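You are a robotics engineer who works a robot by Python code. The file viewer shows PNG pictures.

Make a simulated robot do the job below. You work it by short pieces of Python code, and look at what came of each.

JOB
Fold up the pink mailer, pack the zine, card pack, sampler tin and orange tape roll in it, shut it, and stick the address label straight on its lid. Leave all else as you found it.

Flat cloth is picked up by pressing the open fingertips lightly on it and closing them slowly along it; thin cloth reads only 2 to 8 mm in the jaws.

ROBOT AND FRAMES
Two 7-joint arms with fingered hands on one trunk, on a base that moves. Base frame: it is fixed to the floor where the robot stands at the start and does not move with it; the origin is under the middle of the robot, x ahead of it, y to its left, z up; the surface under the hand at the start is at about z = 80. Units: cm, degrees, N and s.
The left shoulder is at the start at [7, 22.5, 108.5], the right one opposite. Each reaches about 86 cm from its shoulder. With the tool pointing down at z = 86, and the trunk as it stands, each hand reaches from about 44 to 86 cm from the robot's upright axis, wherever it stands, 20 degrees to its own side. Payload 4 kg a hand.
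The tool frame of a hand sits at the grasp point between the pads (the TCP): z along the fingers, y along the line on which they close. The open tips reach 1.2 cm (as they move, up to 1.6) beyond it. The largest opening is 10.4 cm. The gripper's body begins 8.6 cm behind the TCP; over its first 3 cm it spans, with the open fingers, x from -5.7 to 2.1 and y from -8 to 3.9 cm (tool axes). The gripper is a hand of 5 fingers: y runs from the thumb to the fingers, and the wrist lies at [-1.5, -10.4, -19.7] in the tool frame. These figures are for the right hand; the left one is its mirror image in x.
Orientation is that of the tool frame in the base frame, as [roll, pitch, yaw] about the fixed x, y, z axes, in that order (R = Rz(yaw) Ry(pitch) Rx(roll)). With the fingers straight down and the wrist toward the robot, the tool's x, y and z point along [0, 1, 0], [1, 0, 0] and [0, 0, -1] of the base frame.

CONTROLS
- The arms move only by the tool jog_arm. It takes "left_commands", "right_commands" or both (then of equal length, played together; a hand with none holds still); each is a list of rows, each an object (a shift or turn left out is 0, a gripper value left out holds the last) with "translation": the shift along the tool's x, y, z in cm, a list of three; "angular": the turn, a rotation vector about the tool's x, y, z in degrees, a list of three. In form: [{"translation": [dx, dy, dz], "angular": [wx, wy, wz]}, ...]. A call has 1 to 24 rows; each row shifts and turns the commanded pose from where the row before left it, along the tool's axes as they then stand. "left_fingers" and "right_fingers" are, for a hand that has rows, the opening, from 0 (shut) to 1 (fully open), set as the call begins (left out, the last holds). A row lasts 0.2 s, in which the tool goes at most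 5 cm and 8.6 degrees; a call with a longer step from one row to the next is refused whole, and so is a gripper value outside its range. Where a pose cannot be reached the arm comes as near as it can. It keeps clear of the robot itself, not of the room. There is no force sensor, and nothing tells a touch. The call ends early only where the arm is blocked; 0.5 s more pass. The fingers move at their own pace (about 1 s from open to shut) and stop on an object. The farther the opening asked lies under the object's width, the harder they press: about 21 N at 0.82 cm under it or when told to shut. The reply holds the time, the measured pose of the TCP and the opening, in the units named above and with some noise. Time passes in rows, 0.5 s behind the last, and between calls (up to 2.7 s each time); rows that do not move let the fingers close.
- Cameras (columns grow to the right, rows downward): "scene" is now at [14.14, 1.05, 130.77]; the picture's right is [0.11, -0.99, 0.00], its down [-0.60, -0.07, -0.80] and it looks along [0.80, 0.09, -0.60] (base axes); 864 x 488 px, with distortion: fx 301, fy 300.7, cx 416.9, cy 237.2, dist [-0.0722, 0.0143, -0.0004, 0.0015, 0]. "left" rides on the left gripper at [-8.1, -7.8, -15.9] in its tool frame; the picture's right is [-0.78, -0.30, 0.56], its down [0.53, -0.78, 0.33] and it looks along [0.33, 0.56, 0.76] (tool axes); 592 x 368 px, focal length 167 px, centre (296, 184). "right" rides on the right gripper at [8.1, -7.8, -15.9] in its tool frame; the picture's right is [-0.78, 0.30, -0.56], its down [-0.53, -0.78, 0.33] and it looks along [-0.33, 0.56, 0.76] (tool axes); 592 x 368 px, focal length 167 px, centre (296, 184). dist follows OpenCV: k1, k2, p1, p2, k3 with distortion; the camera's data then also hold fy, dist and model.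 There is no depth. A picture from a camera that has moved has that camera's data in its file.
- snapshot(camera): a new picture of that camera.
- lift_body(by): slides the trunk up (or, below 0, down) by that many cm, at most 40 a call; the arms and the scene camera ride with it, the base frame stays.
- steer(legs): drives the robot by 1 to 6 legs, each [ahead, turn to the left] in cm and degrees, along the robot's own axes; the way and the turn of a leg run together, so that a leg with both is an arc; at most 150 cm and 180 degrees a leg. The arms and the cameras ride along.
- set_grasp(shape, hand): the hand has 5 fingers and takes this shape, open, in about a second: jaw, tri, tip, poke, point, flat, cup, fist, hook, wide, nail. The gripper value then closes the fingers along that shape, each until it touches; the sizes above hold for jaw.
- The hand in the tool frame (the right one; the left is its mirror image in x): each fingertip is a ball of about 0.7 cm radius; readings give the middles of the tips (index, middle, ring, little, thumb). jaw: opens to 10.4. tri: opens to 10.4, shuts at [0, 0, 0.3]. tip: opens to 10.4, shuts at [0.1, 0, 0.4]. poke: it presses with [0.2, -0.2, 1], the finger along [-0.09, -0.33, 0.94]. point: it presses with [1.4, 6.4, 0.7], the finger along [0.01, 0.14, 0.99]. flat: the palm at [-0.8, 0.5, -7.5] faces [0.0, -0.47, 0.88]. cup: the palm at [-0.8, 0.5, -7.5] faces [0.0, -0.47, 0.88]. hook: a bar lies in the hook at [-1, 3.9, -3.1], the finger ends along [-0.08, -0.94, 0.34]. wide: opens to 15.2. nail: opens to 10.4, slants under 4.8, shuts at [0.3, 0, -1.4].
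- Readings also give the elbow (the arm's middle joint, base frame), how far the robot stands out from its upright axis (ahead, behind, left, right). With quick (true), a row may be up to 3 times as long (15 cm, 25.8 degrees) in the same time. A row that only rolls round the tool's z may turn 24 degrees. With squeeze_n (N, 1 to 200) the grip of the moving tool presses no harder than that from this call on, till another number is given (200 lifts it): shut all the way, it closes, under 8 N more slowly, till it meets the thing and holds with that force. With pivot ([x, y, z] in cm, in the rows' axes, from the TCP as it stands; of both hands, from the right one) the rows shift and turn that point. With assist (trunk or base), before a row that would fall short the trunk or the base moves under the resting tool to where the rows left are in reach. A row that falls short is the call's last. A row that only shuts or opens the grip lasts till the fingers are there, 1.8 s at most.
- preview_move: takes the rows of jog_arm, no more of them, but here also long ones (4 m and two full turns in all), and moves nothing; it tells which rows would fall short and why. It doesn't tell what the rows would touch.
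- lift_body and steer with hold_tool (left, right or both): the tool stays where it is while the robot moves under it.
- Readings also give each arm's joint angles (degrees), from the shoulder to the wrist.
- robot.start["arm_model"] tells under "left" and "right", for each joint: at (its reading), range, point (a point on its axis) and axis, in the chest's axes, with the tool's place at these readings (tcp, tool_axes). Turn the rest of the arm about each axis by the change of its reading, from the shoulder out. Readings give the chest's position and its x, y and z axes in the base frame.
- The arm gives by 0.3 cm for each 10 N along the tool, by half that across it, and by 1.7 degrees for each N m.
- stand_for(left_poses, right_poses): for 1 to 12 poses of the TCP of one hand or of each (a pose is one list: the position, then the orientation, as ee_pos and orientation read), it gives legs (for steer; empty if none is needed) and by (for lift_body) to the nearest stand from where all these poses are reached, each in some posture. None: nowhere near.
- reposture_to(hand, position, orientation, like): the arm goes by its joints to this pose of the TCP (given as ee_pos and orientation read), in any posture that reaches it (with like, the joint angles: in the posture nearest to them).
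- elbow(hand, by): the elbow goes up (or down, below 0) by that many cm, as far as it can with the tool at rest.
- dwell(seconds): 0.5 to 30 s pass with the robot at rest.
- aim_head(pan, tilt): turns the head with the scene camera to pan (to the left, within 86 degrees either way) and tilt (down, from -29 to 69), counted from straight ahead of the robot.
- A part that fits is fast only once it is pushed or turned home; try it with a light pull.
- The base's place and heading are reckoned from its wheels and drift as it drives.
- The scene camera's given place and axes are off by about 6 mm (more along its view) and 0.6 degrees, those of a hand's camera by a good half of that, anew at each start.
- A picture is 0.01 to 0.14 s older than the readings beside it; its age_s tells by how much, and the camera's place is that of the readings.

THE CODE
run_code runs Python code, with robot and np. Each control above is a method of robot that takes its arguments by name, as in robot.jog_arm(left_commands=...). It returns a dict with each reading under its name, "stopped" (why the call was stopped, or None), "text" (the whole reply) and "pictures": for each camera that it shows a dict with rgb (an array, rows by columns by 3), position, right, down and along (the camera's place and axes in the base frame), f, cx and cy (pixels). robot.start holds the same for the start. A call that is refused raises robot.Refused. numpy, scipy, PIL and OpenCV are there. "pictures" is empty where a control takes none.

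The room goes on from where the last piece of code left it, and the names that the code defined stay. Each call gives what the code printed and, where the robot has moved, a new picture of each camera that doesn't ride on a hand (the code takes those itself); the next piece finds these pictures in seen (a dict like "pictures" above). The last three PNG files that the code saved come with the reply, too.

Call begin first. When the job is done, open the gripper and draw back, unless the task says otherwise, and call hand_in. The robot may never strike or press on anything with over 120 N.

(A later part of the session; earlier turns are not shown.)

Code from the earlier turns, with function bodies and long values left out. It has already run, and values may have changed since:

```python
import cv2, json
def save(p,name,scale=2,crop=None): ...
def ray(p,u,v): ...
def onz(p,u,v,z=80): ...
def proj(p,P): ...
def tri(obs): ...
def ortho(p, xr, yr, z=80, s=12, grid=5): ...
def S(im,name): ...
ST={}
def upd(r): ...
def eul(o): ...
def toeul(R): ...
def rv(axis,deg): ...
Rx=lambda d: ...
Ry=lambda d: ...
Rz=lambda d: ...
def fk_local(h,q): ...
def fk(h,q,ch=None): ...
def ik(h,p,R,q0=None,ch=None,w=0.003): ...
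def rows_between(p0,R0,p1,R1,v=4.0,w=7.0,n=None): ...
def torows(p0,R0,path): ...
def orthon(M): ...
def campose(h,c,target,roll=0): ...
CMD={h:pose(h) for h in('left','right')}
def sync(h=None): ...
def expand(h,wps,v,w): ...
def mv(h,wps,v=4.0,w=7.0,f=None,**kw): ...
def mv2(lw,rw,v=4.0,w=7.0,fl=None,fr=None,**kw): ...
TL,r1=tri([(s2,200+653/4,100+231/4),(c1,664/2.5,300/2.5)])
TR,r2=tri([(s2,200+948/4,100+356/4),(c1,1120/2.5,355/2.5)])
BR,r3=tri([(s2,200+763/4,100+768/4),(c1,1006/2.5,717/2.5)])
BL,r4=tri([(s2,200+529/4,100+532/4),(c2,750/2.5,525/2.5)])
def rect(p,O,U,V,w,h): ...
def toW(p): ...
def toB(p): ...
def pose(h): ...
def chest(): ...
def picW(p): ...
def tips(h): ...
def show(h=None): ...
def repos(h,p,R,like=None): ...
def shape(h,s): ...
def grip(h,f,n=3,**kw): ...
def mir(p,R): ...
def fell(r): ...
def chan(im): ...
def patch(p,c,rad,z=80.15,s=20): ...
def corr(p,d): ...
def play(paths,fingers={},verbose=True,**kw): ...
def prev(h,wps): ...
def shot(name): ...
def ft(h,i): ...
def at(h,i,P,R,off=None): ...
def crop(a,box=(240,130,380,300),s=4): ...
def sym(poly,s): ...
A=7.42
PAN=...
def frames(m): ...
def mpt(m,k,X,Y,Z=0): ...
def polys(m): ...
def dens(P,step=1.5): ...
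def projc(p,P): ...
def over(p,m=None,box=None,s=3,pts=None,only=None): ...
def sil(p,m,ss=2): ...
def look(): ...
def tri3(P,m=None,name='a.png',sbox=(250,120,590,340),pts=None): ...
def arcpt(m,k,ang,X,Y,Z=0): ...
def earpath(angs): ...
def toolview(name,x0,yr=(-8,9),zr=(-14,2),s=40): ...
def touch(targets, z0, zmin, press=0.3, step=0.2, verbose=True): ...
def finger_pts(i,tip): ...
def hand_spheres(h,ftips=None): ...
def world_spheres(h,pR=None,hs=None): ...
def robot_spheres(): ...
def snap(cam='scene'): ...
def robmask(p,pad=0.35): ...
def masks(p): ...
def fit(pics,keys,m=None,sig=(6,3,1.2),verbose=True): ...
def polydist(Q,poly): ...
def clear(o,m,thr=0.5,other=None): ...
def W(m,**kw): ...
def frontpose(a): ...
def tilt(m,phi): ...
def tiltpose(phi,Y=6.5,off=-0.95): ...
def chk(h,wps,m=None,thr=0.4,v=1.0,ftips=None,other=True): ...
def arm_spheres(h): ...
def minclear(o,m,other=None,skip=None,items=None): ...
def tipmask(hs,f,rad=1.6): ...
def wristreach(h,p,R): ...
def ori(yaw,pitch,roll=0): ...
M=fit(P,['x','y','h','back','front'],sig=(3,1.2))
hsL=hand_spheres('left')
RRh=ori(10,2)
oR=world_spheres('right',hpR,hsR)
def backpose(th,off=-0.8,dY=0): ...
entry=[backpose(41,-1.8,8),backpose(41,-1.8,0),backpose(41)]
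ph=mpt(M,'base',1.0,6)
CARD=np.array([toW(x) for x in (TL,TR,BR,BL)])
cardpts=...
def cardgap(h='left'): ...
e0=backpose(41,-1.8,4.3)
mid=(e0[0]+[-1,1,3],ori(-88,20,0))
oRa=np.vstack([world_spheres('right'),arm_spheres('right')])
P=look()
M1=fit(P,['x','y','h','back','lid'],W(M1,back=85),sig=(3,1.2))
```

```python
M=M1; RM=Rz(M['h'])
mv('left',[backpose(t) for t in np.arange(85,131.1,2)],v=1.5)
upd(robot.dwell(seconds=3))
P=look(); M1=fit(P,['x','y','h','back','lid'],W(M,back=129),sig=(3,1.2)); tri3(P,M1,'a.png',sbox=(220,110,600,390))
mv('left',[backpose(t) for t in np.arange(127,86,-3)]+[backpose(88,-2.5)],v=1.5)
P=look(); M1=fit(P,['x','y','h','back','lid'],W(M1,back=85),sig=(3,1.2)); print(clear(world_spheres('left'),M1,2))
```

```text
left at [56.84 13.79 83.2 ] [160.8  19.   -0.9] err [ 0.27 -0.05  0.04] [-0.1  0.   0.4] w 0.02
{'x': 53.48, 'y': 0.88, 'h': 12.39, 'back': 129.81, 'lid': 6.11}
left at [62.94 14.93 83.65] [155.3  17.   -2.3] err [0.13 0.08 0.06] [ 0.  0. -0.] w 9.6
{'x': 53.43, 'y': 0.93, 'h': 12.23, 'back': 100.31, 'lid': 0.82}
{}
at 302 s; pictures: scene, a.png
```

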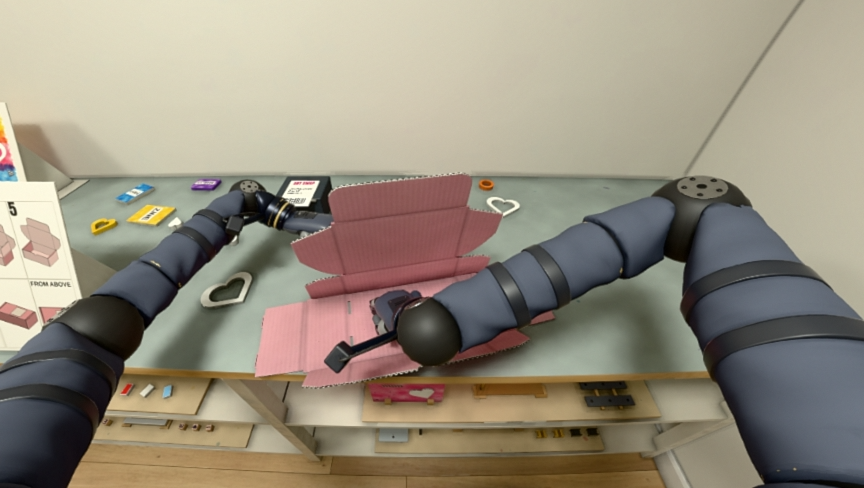

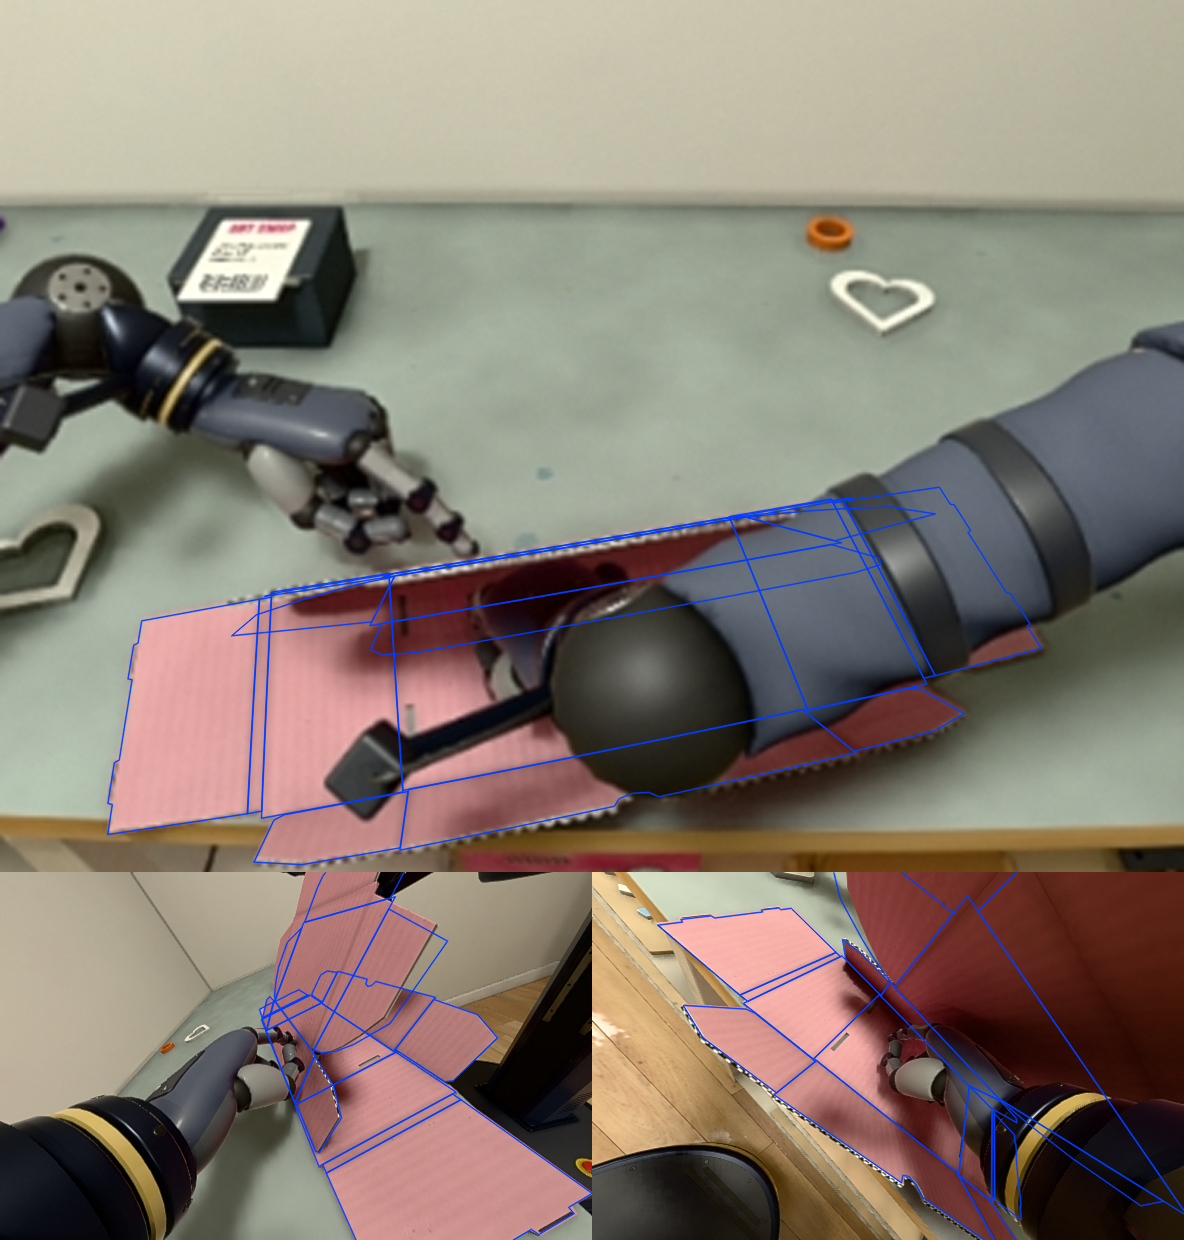

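```python
M=M1
for t in (3,10):
    upd(robot.dwell(seconds=t)); P=look(); M=fit(P,['x','y','h','back','lid'],sig=(3,1.2))
tri3(P,M,'a.png',sbox=(220,110,600,390))
```

```text
{'x': 53.42, 'y': 0.93, 'h': 12.23, 'back': 100.01, 'lid': 1.21}
{'x': 53.43, 'y': 0.93, 'h': 12.26, 'back': 100.13, 'lid': 1.0}
at 315 s; pictures: scene, a.png
```

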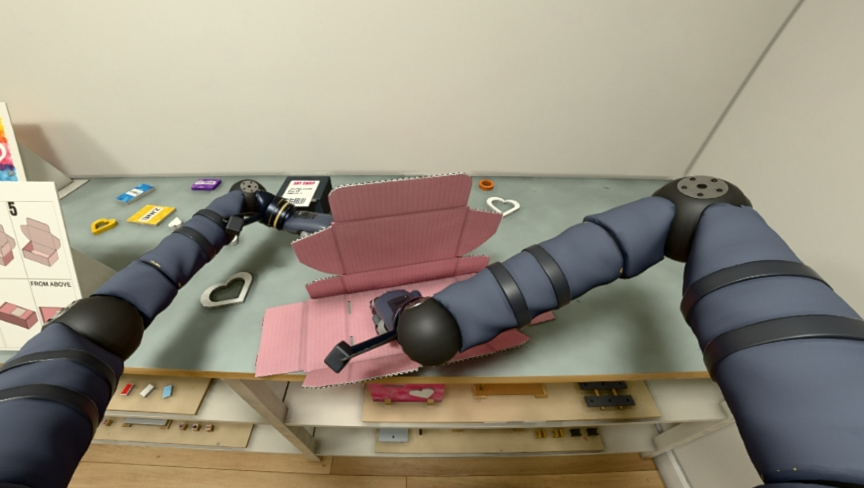

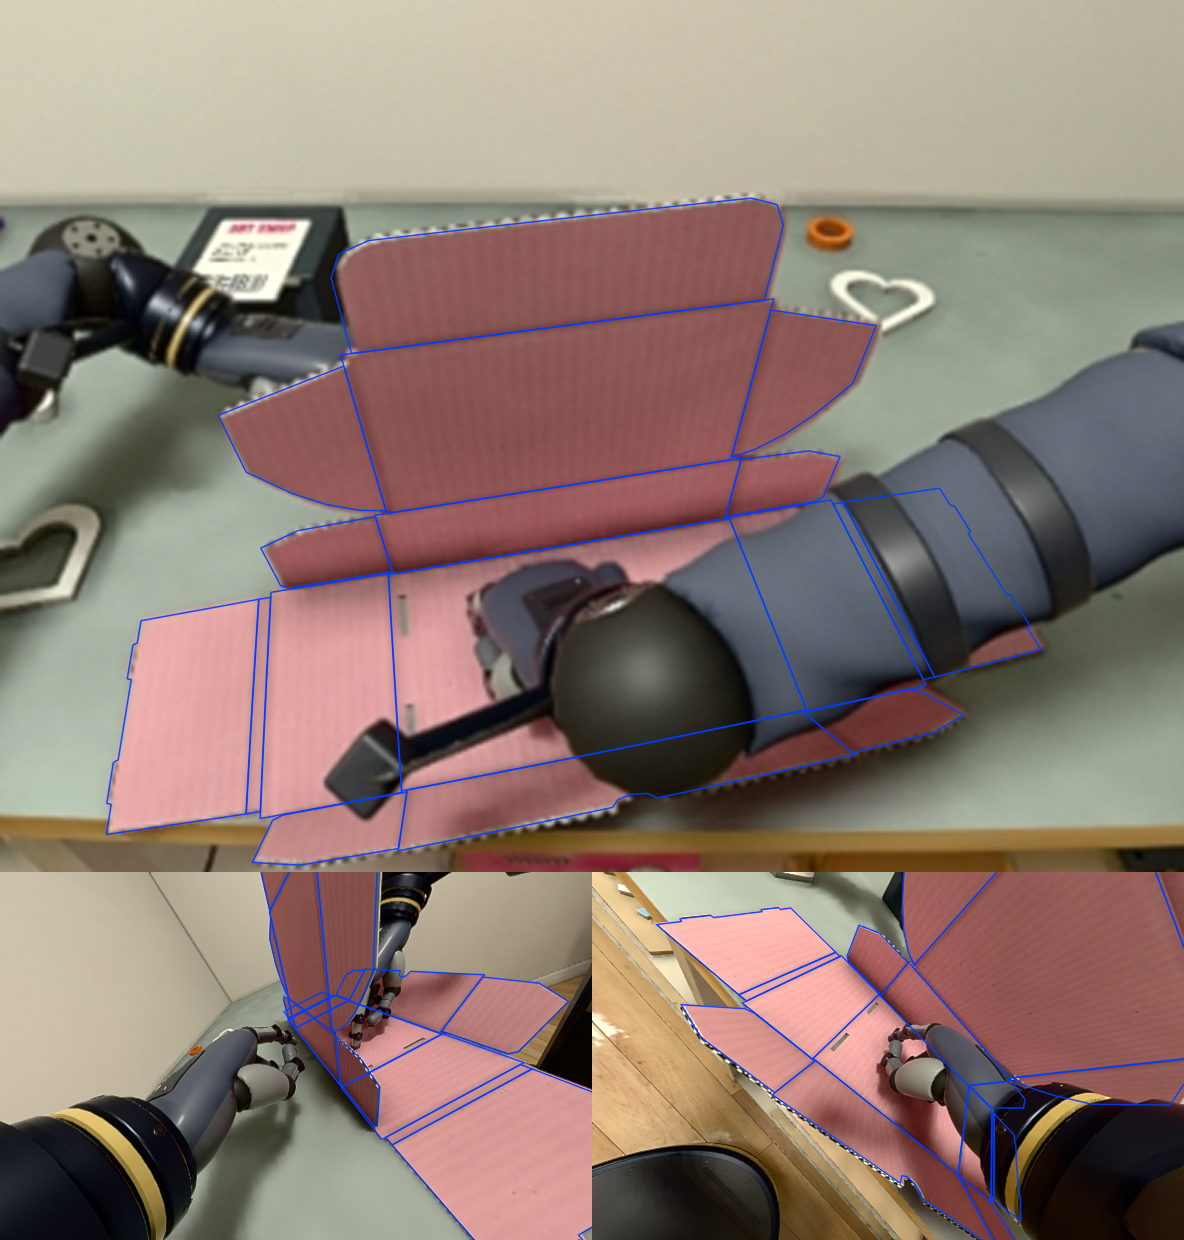

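```python
RM=Rz(M['h'])
Rb=ori(-60,25,0)
def backfront(th,off=0.8,Y=13): return at('left',0,arcpt(M,'back',th,A+15,Y,off),Rb)
p,R=CMD['left']
wl=[(p+RM@[1.5,6,1],R),(p+RM@[1.5,13,5],ori(-80,22,-5)),backfront(100,0,22),backfront(100,3,22),backfront(100,2,13)]
print(chk('left',wl),prev('left',wl+[backfront(t) for t in (90,80,70,60)]))
for t in (100,80,65): print(clear(world_spheres('left',backfront(t),hsL),W(M,back=t),0.8,world_spheres('right')))
for w_ in wl:
    pw=w_[0]+w_[1]@[1.5,-10.4,-19.7]; print(pw)
```

```text
{} every row is in reach
{'dL:idx': -0.4}
{'dL:idx': -0.2}
{'dL:idx': -0.2}
[69.09 38.5  97.09]
[ 58.06  44.77 102.76]
[ 39.94  42.71 105.79]
[ 37.05  42.08 105.27]
[ 39.92  33.49 105.44]
at 315 s; pictures: scene
```

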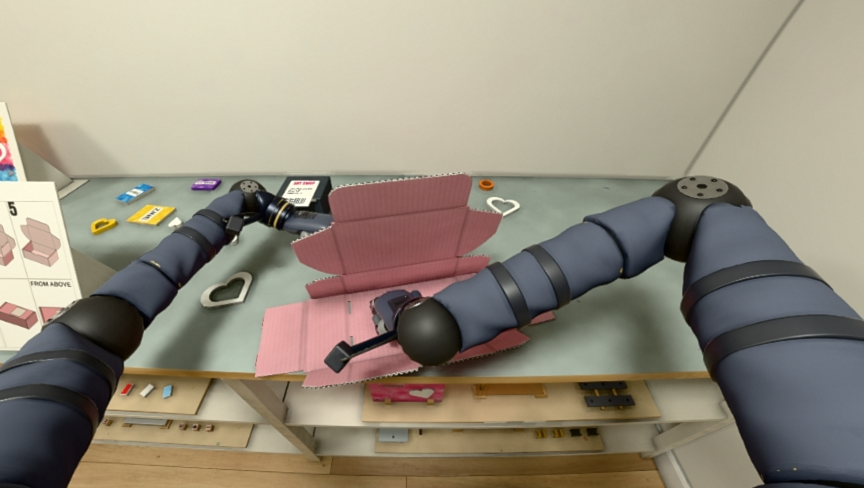

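```python
wl[-1]=backfront(100,2,11.5)
print(chk('left',wl+[backfront(100,1.3,11.5)]))
mv('left',wl,v=2.5); print(cardgap())
mv('left',[backfront(t,1.0,11.5) for t in np.arange(100,67,-2)])
P=look(); M1=fit(P,['x','y','h','back','lid'],W(M,back=68),sig=(3,1.2))
mv('left',[backfront(t,1.0,11.5) for t in np.arange(71,101,3)]+[backfront(100,2,11.5)])
P=look(); M1=fit(P,['x','y','h','back','lid'],W(M1,back=90),sig=(6,3,1.2)); tri3(P,M1,'a.png',sbox=(220,110,600,390))
```

```text
{'dL:idx': 0.2, 'dL:mid': 0.3}
left at [51.16 17.91 91.9 ] [155.2  -0.2  42.2] err [ 0.09  0.03 -0.09] [ 0.3 -0.  -0.1] w 9.6
22.6
left at [60.19 19.7  91.66] [155.2  -0.2  42.1] err [ 0.07 -0.15 -0.18] [ 0.3 -0.  -0.2] w 0.0
{'x': 53.38, 'y': 0.91, 'h': 12.06, 'back': 71.4, 'lid': -4.22}
left at [50.98 17.84 91.78] [155.2  -0.3  42.2] err [ 0.1  -0.16 -0.15] [ 0.3 -0.1 -0.1] w 9.6
{'x': 53.4, 'y': 0.87, 'h': 11.98, 'back': 83.46, 'lid': -2.43}
at 325 s; pictures: scene, a.png
```

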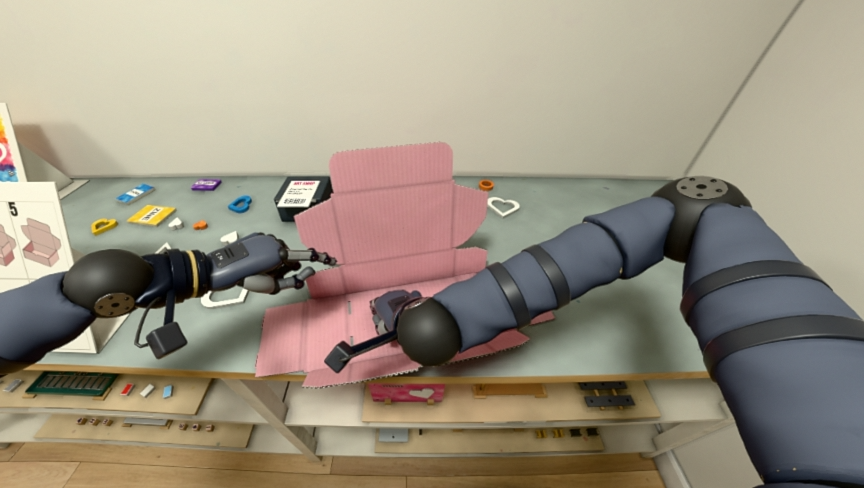

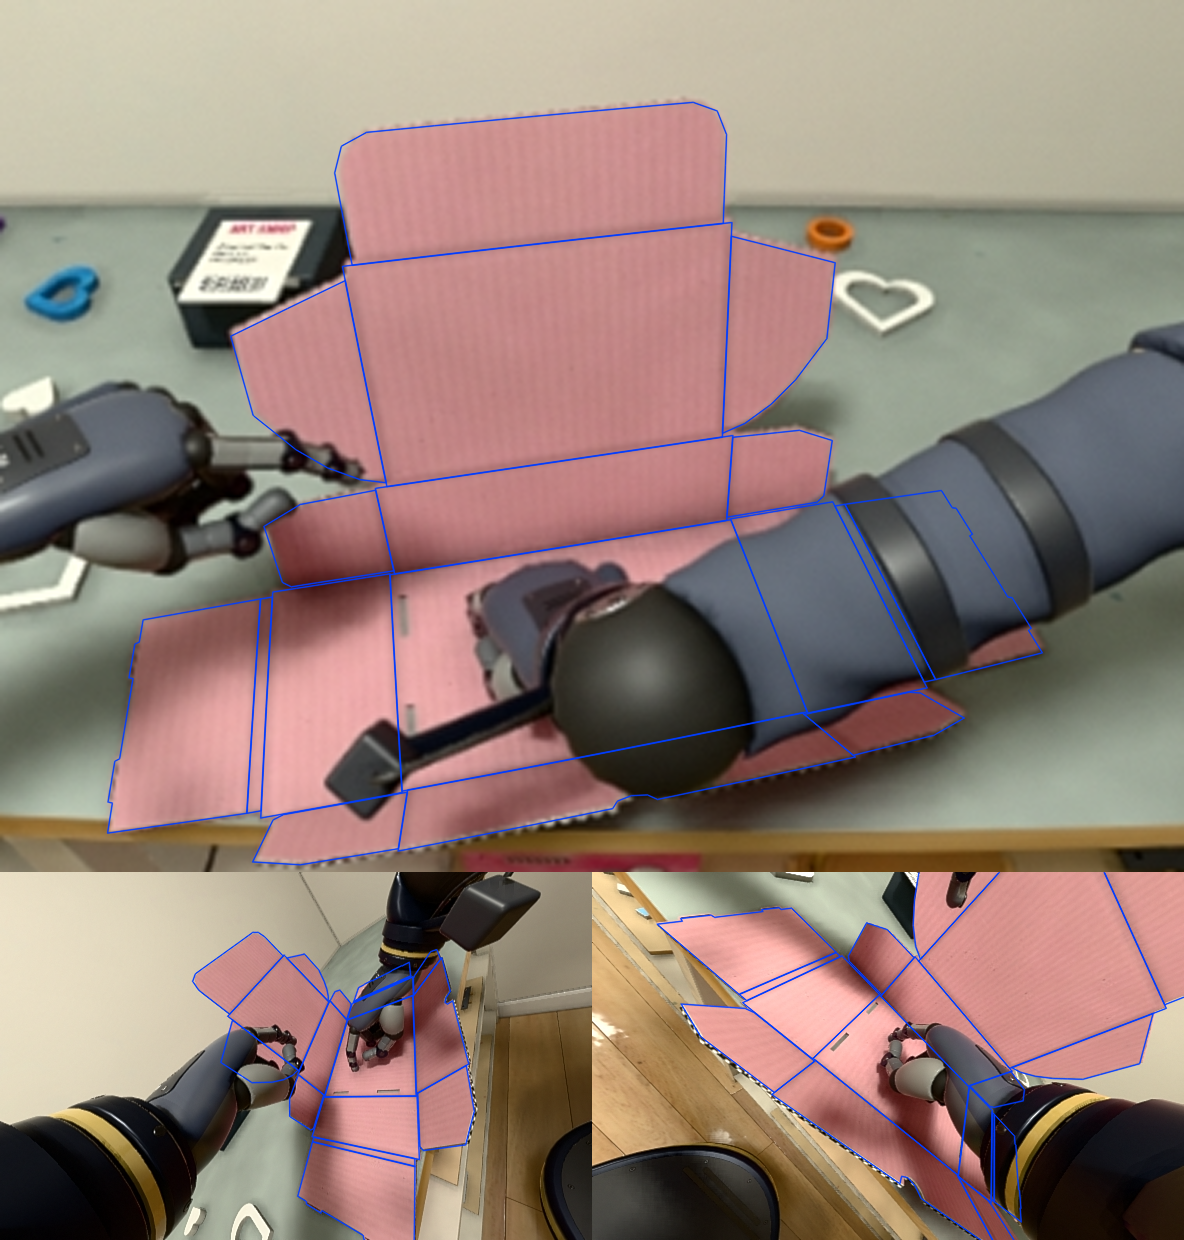

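```python
M=M1; RM=Rz(M['h'])
mv('right',[(CMD['right'][0]+[0,0,3],),(CMD['right'][0]+[-1,-6,14],)],v=2.5,verbose=False)
mv('left',[(CMD['left'][0]+[-3,6,3],)],verbose=False)
r=upd(robot.steer(legs=[[-13,0]],hold_tool='both')); sync(); print(r['stopped'],chest()[0])
RH=ori(90,0,0)
w=[(mpt(M,'base',-1.0,-2,16),RH)]
print(chk('right',w),prev('right',w)); mv('right',w)
shape('right','jaw'); grip('right',0.8); print(ST['right_fingertips'])
P=look(); M=fit(P,['x','y','h','back','front'],sig=(3,1.2)); RM=Rz(M['h']); show()
hsR=hand_spheres('right'); RH=ori(90,0,0)
hpR=(mpt(M,'base',-0.3,-2,1.15),RH); oR=world_spheres('right',hpR,hsR)
print(clear(oR,W(M,front=125),1.5))
def fpose(th,off=-0.8,Y=6):
    R=ori(-30,np.interp(th,[44,90,125],[30,15,5]),0)
    return at('left',0,arcpt(M,'front',th,-A-6.2,Y,off),R)
for t in(44,60,90,110,125): print(t,clear(world_spheres('left',fpose(t),hsL),W(M,front=t),0.8,oR))
```

```text
None [ -6.79  -0.06 108.61]
{} every row is in reach
right at [52.76 -1.3  96.27] [ 179.8   -0.1 -167.9] err [-0.07 -0.01  0.12] [0.2 0.1 0.1] w 0.02
right at [52.73 -1.31 96.28] [ 179.9   -0.1 -168. ] err [-0.1  -0.02  0.13] [0.1 0.1 0. ] w 8.67
[[0.59, 5.1, 0.41], [-1.08, 4.82, 0.38], [-2.83, 5.03, -0.02], [-4.32, 4.92, -1.58], [-0.02, -4.68, 0.4]]
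{'x': 53.28, 'y': 0.62, 'h': 11.87, 'back': 82.82, 'front': 43.37}
left [48.   23.72 94.72] [155.2  -0.2  42.2] w 9.6 point q [ 45.1  68.9 -36.3 110.3  97.8 -45.5 -20.3] elb [ 11.02  52.59 100.79]
right [52.73 -1.31 96.28] [ 179.9   -0.1 -168. ] w 8.67 jaw q [ 93.8  16.3 -82.5  58.3 120.6 -80.4 -60.2] elb [ 32.34 -30.07 110.74]
{'base:idx': -0.0, 'base:mid': -0.0, 'base:ring': 0.4, 'base:thumb': -0.2, 'front:idx': 1.2, 'front:thumb': 1.1, 'table:idx': 0.2, 'table:mid': 0.2, 'table:ring': 0.6, 'table:thumb': 0.1}
44 {'front:idx': -0.6}
60 {'front:idx': -0.3}
90 {'front:idx': 0.1}
110 {'front:idx': 0.1}
125 {'front:idx': 0.1}
at 337 s; pictures: scene
```

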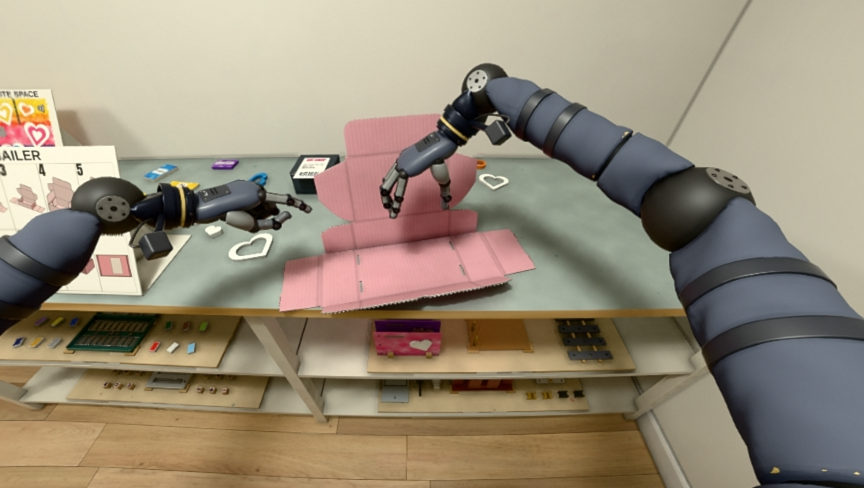

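```python
def hold(h,X,Y,R,press=0.3):
    p=mpt(M,'base',X,Y); f=ft(h,0); t=p+R@f; 
    mv(h,[(p+[0,0,3],R)],v=3,verbose=False)
    touch({h:(0,t,R)},81.5,80.2,press=press)
hold('right',-0.3,-2,RH); print(tips('right')[:,2])
def fpose(th,off=-0.8,Y=3.5):
    R=ori(-30,np.interp(th,[44,90,125],[45,20,8]),0)
    return at('left',0,arcpt(M,'front',th,-A-6.2,Y,off),R)
e=fpose(43,-1.6)
wl=[(e[0]+RM@[-6,8,10],ori(-40,35,0)),(e[0]+RM@[-4,1,0.5],e[1]),e]
print(chk('left',wl),prev('left',wl+[fpose(t) for t in range(45,126,10)]))
print(clear(world_spheres('left',fpose(44),hsL),W(M,front=44),0.8))
```

```text
touch {'right': ([51.73, 3.38, 81.06], 80.7, np.float64(0.05))}
[81.06 81.15 81.48 83.03 81.07]
{} left hand would fall short: row 1, 2, 3, 4, 5, 6 (row 1: joint 4 at its end (1 is at the shoulder); short by 10.5 cm and 10.0 degrees; another posture of the arm reaches the last pose; with assist the robot looks for a place from which the rows are in reach)
{'front:idx': -0.3}
at 341 s; pictures: scene
```

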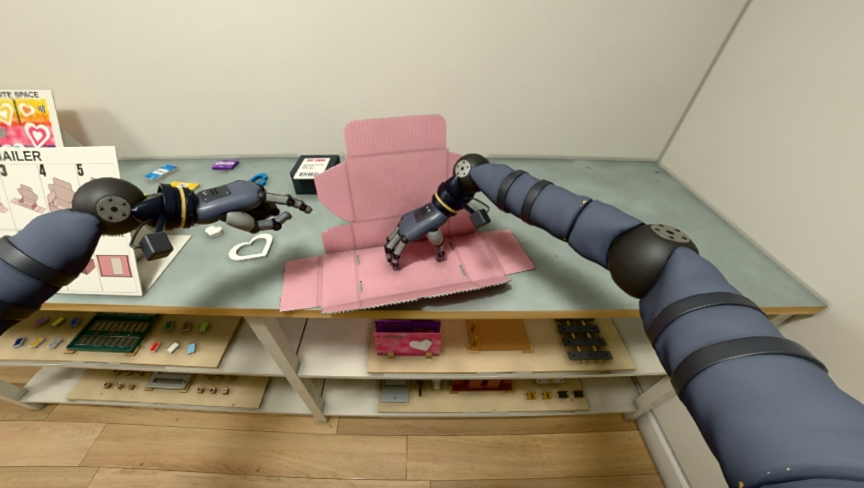

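```python
mv('right',[(CMD['right'][0]+[0,0,2],)],verbose=False)
r=upd(robot.lift_body(by=14,hold_tool='both')); sync(); print(r['stopped'],chest()[0])
upd(robot.aim_head(pan=0,tilt=48))
wl=[(e[0]+RM@[-3,8,10],ori(-45,30,0)),(e[0]+RM@[-3.5,1,0.5],e[1]),e]
print(chk('left',wl),prev('left',wl+[fpose(t) for t in range(45,126,10)])); show()
```

```text
None [ -6.61  -0.14 122.52]
{} every row is in reach
left [48.01 23.72 94.55] [155.2  -0.2  42. ] w 9.6 point q [ 29.7  65.  -40.4 104.5  98.9 -31.3 -36.9] elb [  9.74  51.77 109.92]
right [53.44 -1.17 83.18] [ 179.8   -0.1 -168. ] w 8.38 jaw q [ 70.1   8.6 -87.7  41.  115.6 -65.1 -82.1] elb [ 30.84 -26.24 111.24]
at 345 s; pictures: scene
```

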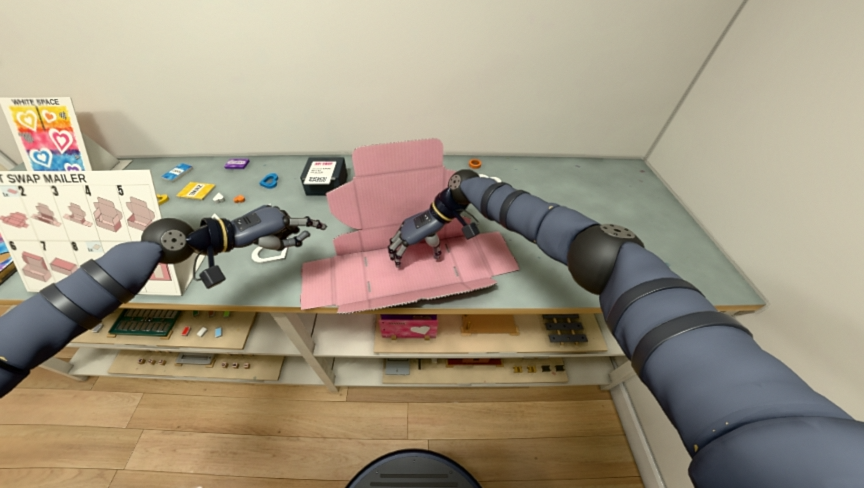

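```python
hold('right',-0.3,-2,RH)
SB=(260,120,580,340)
r=mv('left',wl,v=2.5)
if not r.get('bad'):
    mv('left',[fpose(t) for t in np.arange(45,119,3)])
    P=look(); M1=fit(P,['x','y','h','front'],W(M,front=117),sig=(3,1.2)); tri3(P,M1,'a.png',sbox=SB)
    mv('left',[fpose(t) for t in np.arange(114,74,-4)]+[fpose(76,-2)])
    P=look(); M1=fit(P,['x','y','h','front','back'],W(M1,front=85),sig=(3,1.2)); print(clear(world_spheres('left'),M1,2))
```

```text
touch {'right': ([51.75, 3.06, 81.13], 80.7, np.float64(0.03))}
left at [35.96  4.03 79.07] [135.    0.   71.9] err [-0.01 -0.05  0.29] [-0. -0.  0.] w 9.6
left at [41.76  6.   85.3 ] [169.1  -0.1  71.6] err [-0.14 -0.2   0.4 ] [ 0.  -0.2 -0.3] w 0.0
{'x': 53.59, 'y': 0.85, 'h': 12.59, 'front': 117.0}
left at [36.94  4.79 82.81] [152.5   0.   71.9] err [-0.07 -0.07  0.2 ] [0.  0.1 0. ] w 0.0
{'x': 53.88, 'y': 0.84, 'h': 12.19, 'front': 73.26, 'back': 85.27}
{'front:idx': 1.6}
at 361 s; pictures: scene, a.png
```

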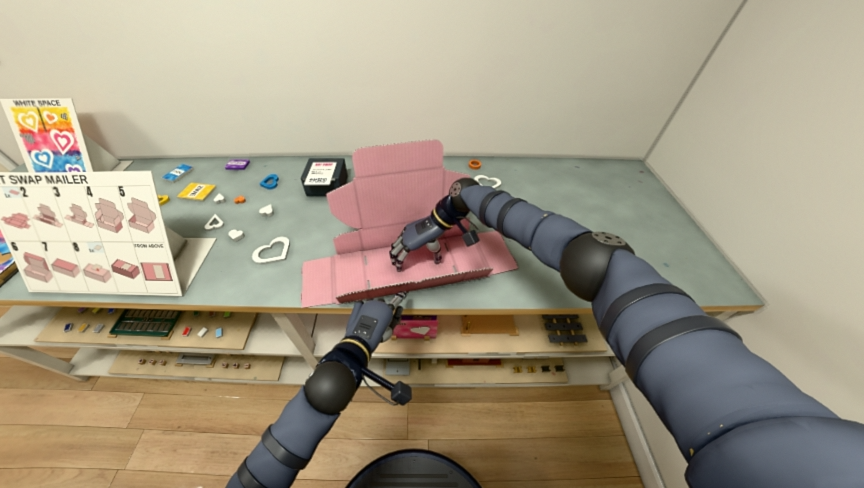

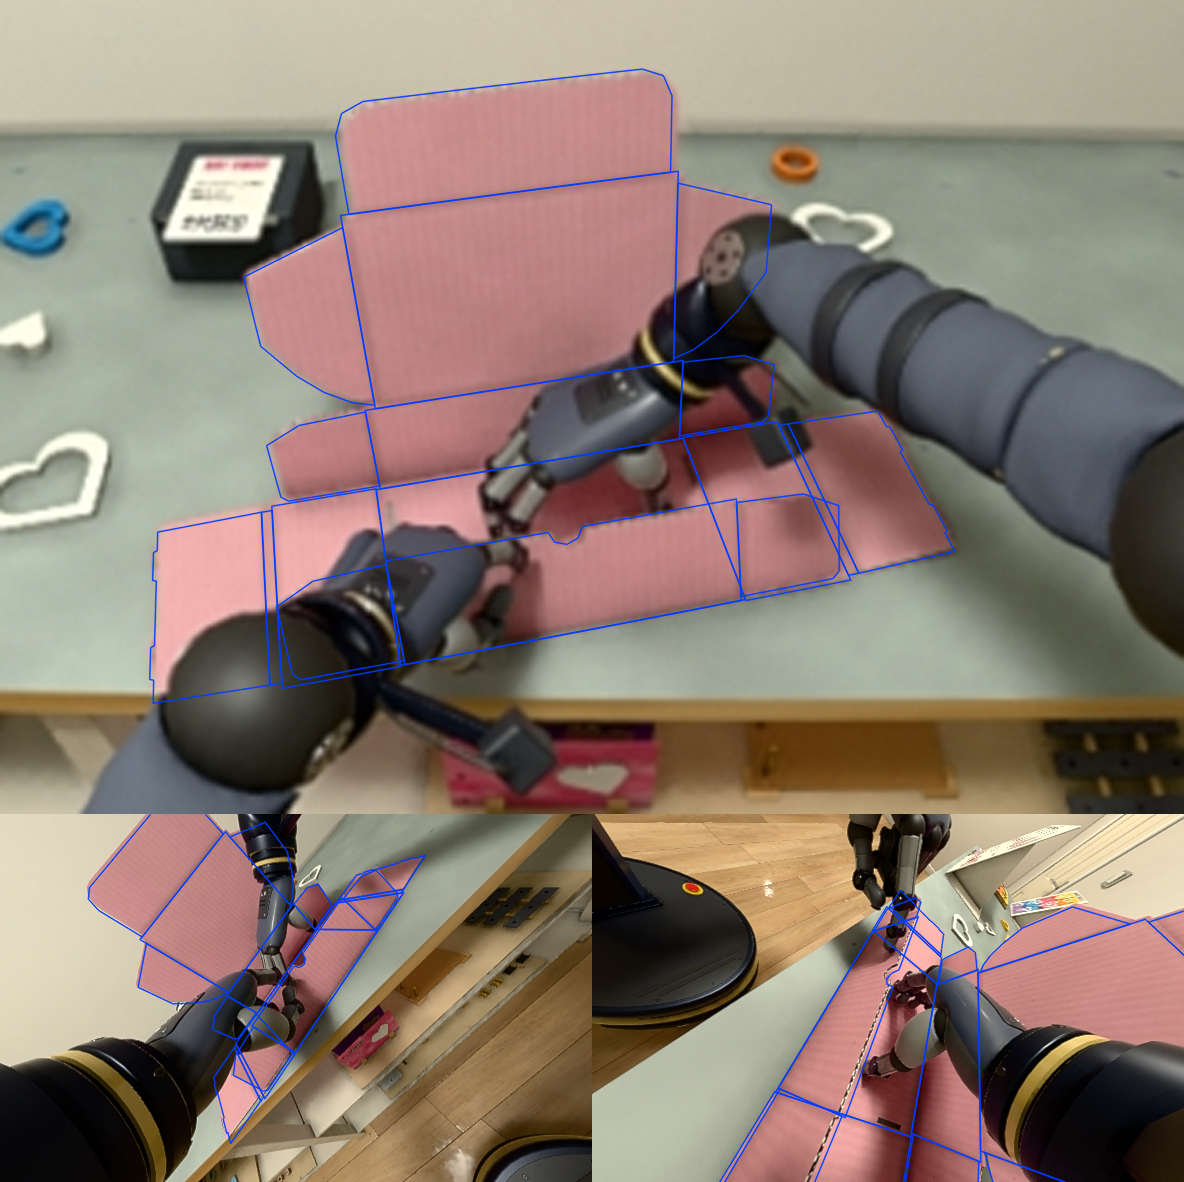

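```python
def visible(p,m,Q,own):
    o=p['position']; vis=np.ones(len(Q),bool); F=frames(m)
    for k in PAN:
        if k==own: continue
        R,t=F[k]; a=(o-t)@R; b=(Q-t)@R; den=a[2]-b[:,2]; s=a[2]/np.where(abs(den)<1e-9,1e-9,den)
        X=a+(b-a)*s[:,None]; X[:,2]=0
        hit=(s>0)&(s<1-0.3/np.linalg.norm(Q-o,axis=1))&(polydist(X,PAN[k][3])==0); vis&=~hit
    return vis
def edgeimg(p):
    if 'eg' not in p:
        g=np.log(p['rgb'].astype(np.float32)+15); g=cv2.GaussianBlur(g,(0,0),0.6)
        e=np.sqrt((cv2.Sobel(g,-1,1,0)**2+cv2.Sobel(g,-1,0,1)**2).sum(-1))
        p['eg']=cv2.GaussianBlur(np.minimum(e,2.0),(0,0),0.9); p['rm']=robmask(p)
    return p['eg'],p['rm']
def desc(k): return [k]+[x for c in PAN if PAN[c][0]==k for x in desc(c)]
def escore(P,m,ks):
    tot=0;n=0; PL=polys(m)
    for k in ks:
        Q=dens(PL[k],0.5)
        for p in P:
            e,rm=edgeimg(p); d=(Q-p['position'])@p['along']; q=Q[(d>2)&visible(p,m,Q,k)]
            if len(q)==0: continue
            uv=proj(p,q); H,Wd=e.shape; ok=(uv[:,0]>1)&(uv[:,0]<Wd-2)&(uv[:,1]>1)&(uv[:,1]<H-2); uv=uv[ok]
            if len(uv)==0: continue
            ok=~rm[uv[:,1].round().astype(int),uv[:,0].round().astype(int)]; uv=uv[ok].astype(np.float32)
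            if len(uv)==0: continue
            v=cv2.remap(e,uv[None,:,0],uv[None,:,1],cv2.INTER_LINEAR); tot+=(v-0.35).sum(); n+=v.size
    return tot
def scan(P,m,key,lo,hi,step=1.5,ks=None,verbose=True):
    an=np.arange(lo,hi+1e-6,step); sc=np.array([escore(P,W(m,**{key:a}),ks or desc(key)) for a in an]); i=sc.argmax()
    if verbose: print(key,round(an[i],1),'score',round(float(sc[i])),'median',round(float(np.median(sc))))
    return W(m,**{key:float(an[i])})
M=scan(P,M1,'front',55,110); RM=Rz(M['h'])
mv('left',[fpose(t) for t in np.arange(75,127,3)]); upd(robot.dwell(seconds=1))
P=look(); M1=fit(P,['x','y','h'],W(M,front=122),sig=(3,1.2)); M1=scan(P,M1,'front',100,135); tri3(P,M1,'a.png',sbox=SB)
mv('left',[fpose(t) for t in np.arange(122,79,-4)]+[fpose(80,-2)])
P=look(); M1=fit(P,['x','y','h','back'],W(M1,front=85),sig=(3,1.2)); M1=scan(P,M1,'front',70,110); print(clear(world_spheres('left'),M1,2))
```

```text
front 73.0 score 599 median 361
left at [43.14  6.41 85.07] [172.    0.3  71.9] err [-0.19 -0.09  0.32] [-0.3  0.1 -0.3] w 0.0
{'x': 53.95, 'y': 0.82, 'h': 12.24}
front 125.5 score 217 median 164
left at [37.9   4.95 83.45] [154.6  -0.2  72.2] err [-0.05 -0.11  0.25] [ 0.2 -0.   0. ] w 0.0
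{'x': 54.02, 'y': 0.85, 'h': 12.05, 'back': 85.99}
front 88.0 score 490 median 269
{}
at 369 s; pictures: scene, a.png
```

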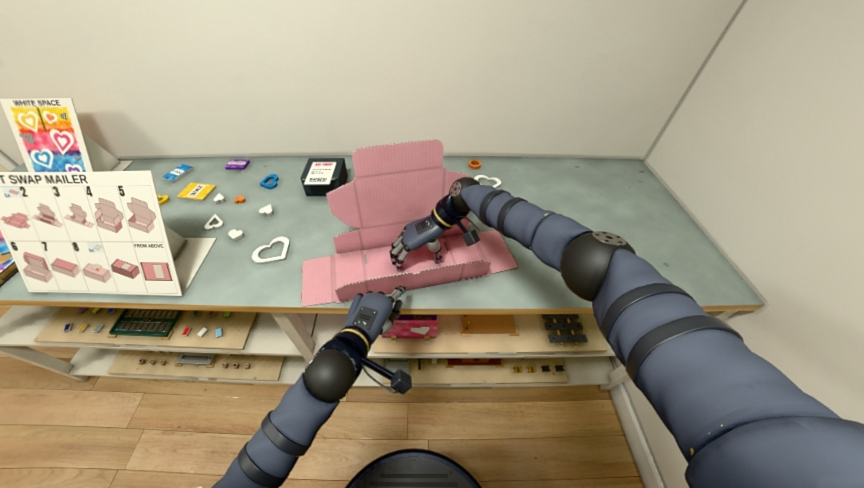

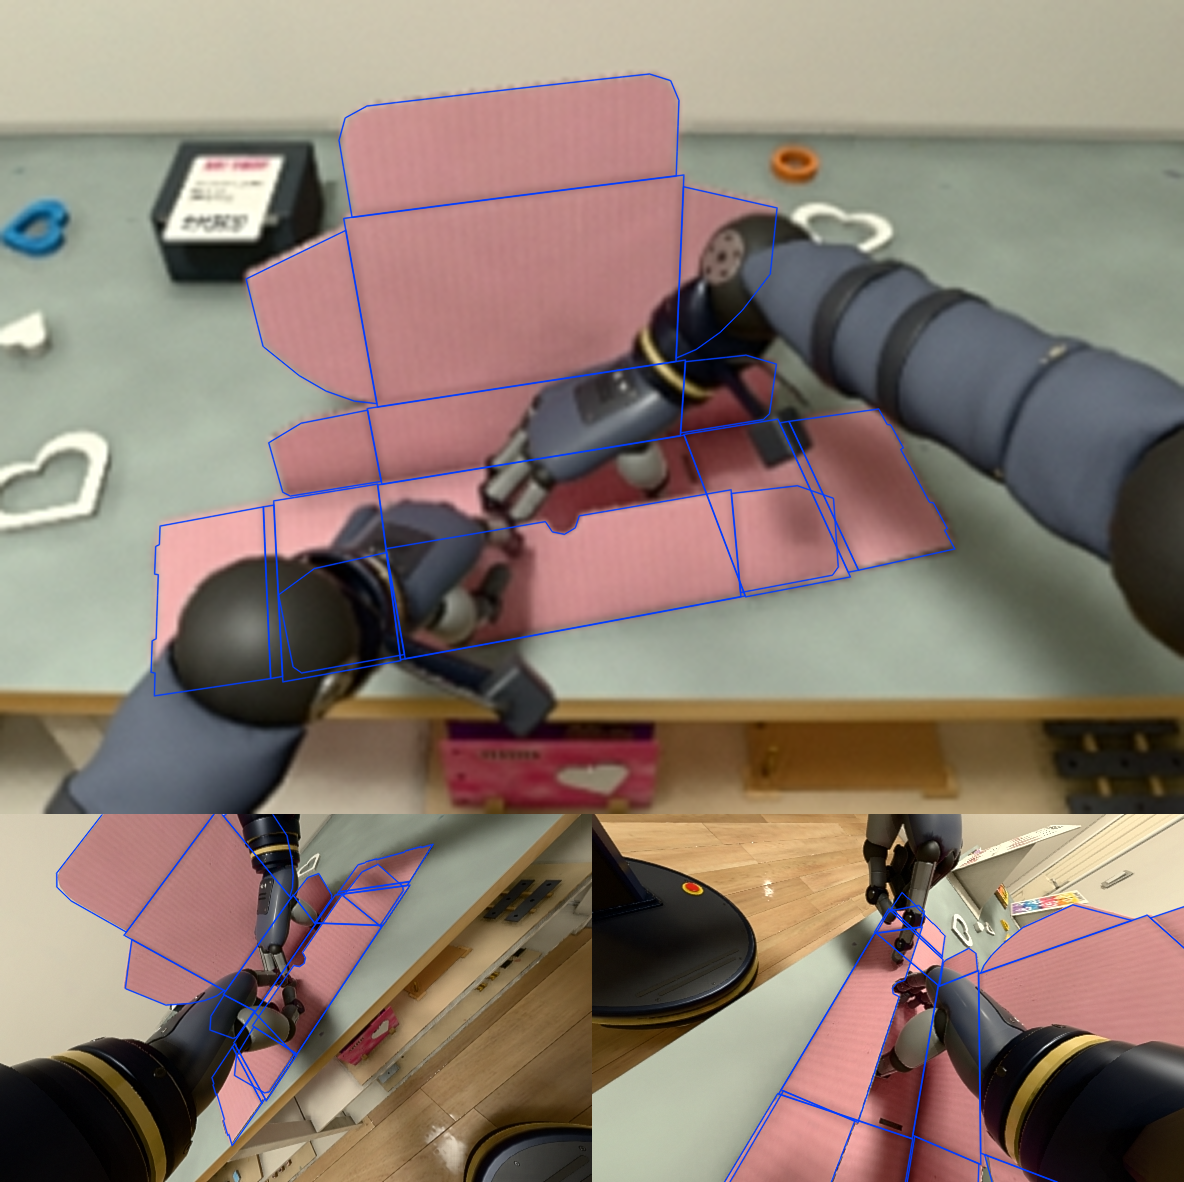

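```python
M=M1; RM=Rz(M['h']); oR=world_spheres('right')
def fepose(th,off=-0.8,s=1):
    h='left' if s>0 else 'right'
    R=ori(s*np.interp(th,[0,60,125],[-25,-65,-100]),12,0)
    return at(h,0,arcpt(M,'fe'+'RL'[s>0],th,-A-4.3,s*(11.25+5.8),off),R)
for t in(0,30,60,90,110,125): print(t,clear(world_spheres('left',fepose(t),hsL),W(M,feL=t),0.8,oR),clear(oR,W(M,feL=t),1).get('feL:idx'))
wl=[fepose(0,-2.2)]
print(chk('left',wl),prev('left',wl+[fepose(t) for t in range(0,126,10)]))
```

```text
0 {'feL:idx': 0.0} None
30 {'feL:idx': 0.0} None
60 {'feL:idx': 0.0} None
90 {'feL:idx': 0.0} None
110 {'feL:idx': 0.0} None
125 {'feL:idx': 0.0} None
{} every row is in reach
at 369 s; pictures: scene
```

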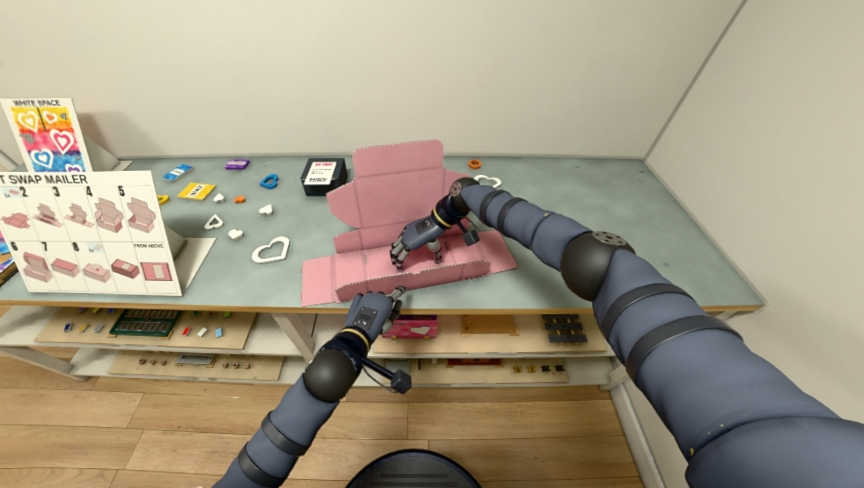

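```python
def fepose(th,off=-0.8,s=1):
    h='left' if s>0 else 'right'
    R=ori(s*np.interp(th,[0,60,125],[-25,-65,-100]),12,0)
    return at(h,0,arcpt(M,'fe'+'RL'[s>0],th,-A-2.6,s*(11.25+5.9),off),R)
for t in(0,30,60,90,110,125): print(t,clear(world_spheres('left',fepose(t),hsL),W(M,feL=t),0.6,oR))
mv('left',[fepose(0,-2.2)],v=2.5,verbose=False)
mv('left',[fepose(t) for t in np.arange(0,51,4)])
P=look(); M1=fit(P,['x','y','h'],W(M,feL=48),sig=(3,1.2)); M1=scan(P,M1,'front',70,110,ks=['front','feR']); M1=scan(P,M1,'feL',0,80); tri3(P,M1,'a.png',sbox=SB)
```

```text
0 {'feL:idx': 0.0}
30 {'feL:idx': 0.0}
60 {'feL:idx': 0.0}
90 {'feL:idx': 0.0}
110 {'feL:idx': 0.0}
125 {'feL:idx': 0.0}
left at [43.64 20.76 81.78] [167.9   0.   45.1] err [-0.12 -0.04  0.22] [-0.1 -0.1  0.1] w 0.0
{'x': 53.97, 'y': 0.92, 'h': 11.95}
front 88.0 score 460 median 259
feL 49.5 score 104 median 57
at 374 s; pictures: scene, a.png
```

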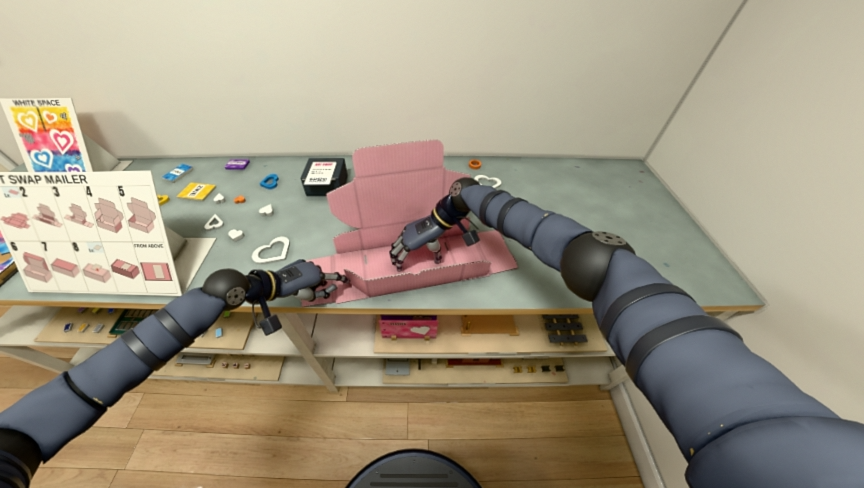

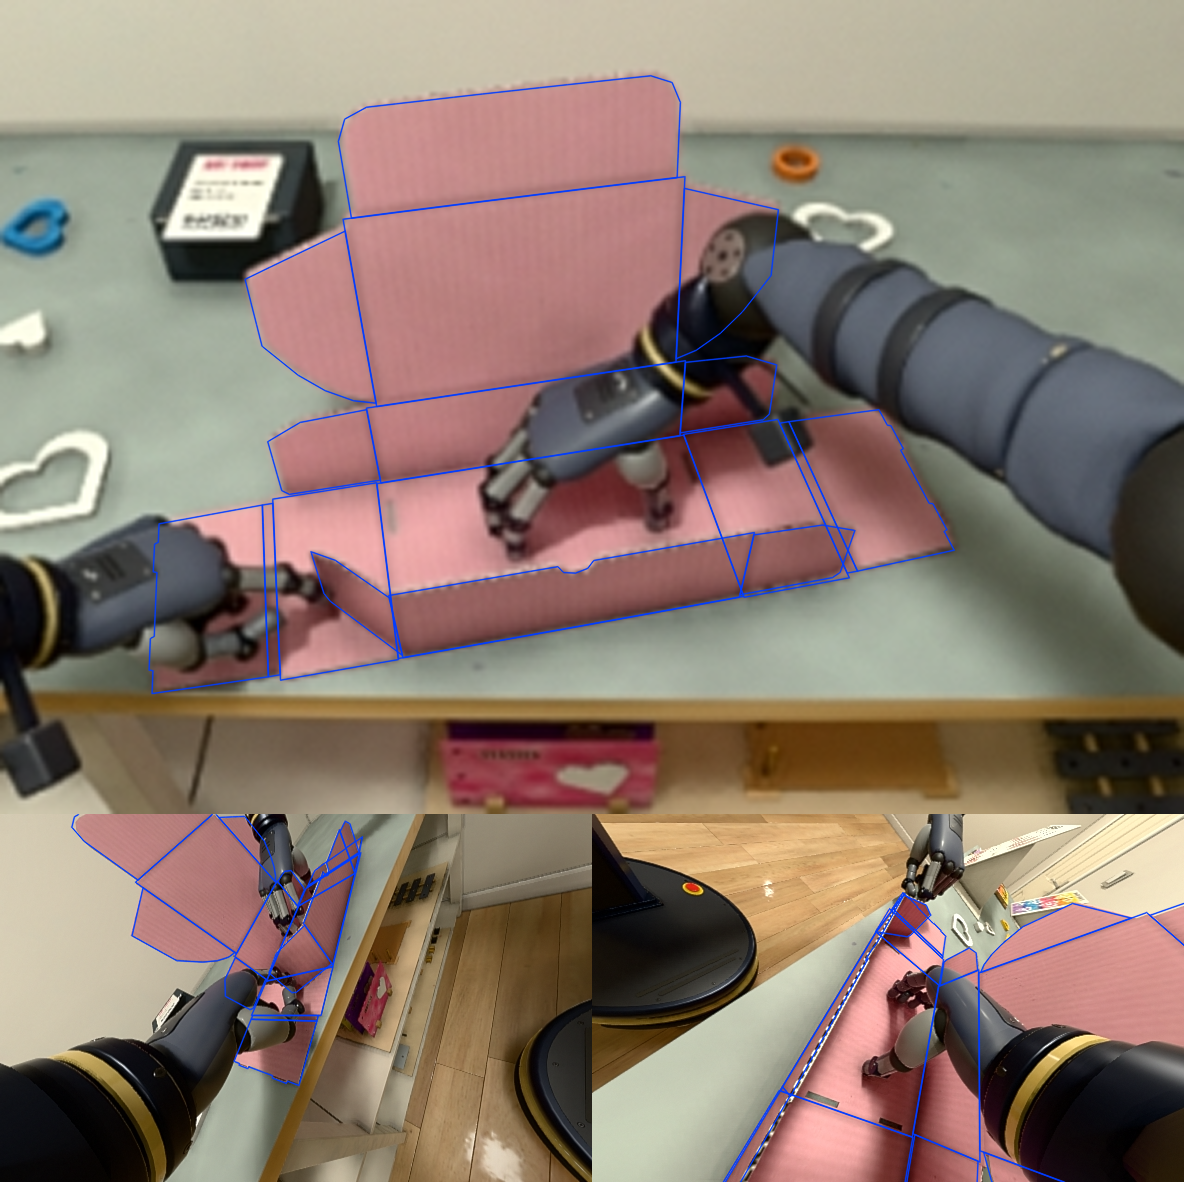

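```python
mv('left',[fepose(t) for t in np.arange(52,125,4)]); upd(robot.dwell(seconds=1))
P=look(); M1=scan(P,W(M,feL=124),'feL',90,140); tri3(P,M1,'a.png',sbox=SB)
mv('left',[fepose(t) for t in np.arange(120,75,-5)]+[fepose(75,-2.5)])
P=look(); M1=fit(P,['x','y','h'],W(M1,feL=88),sig=(3,1.2)); M1=scan(P,M1,'front',70,110,ks=['front','feR']); M1=scan(P,M1,'feL',60,120); tri3(P,M1,'a.png',sbox=SB)
```

```text
left at [51.03 15.06 81.82] [167.9   0.3   2.3] err [-0.12  0.02  0.26] [-0.1  0.3 -0.3] w 9.6
feL 126.0 score 127 median 87
left at [46.58 21.36 81.71] [168.2  -0.1  28.9] err [-0.13  0.09  0.07] [ 0.2  0.  -0.1] w 0.0
{'x': 54.22, 'y': 0.86, 'h': 12.47}
front 82.0 score 531 median 294
feL 84.0 score 125 median 78
at 382 s; pictures: scene, a.png
```

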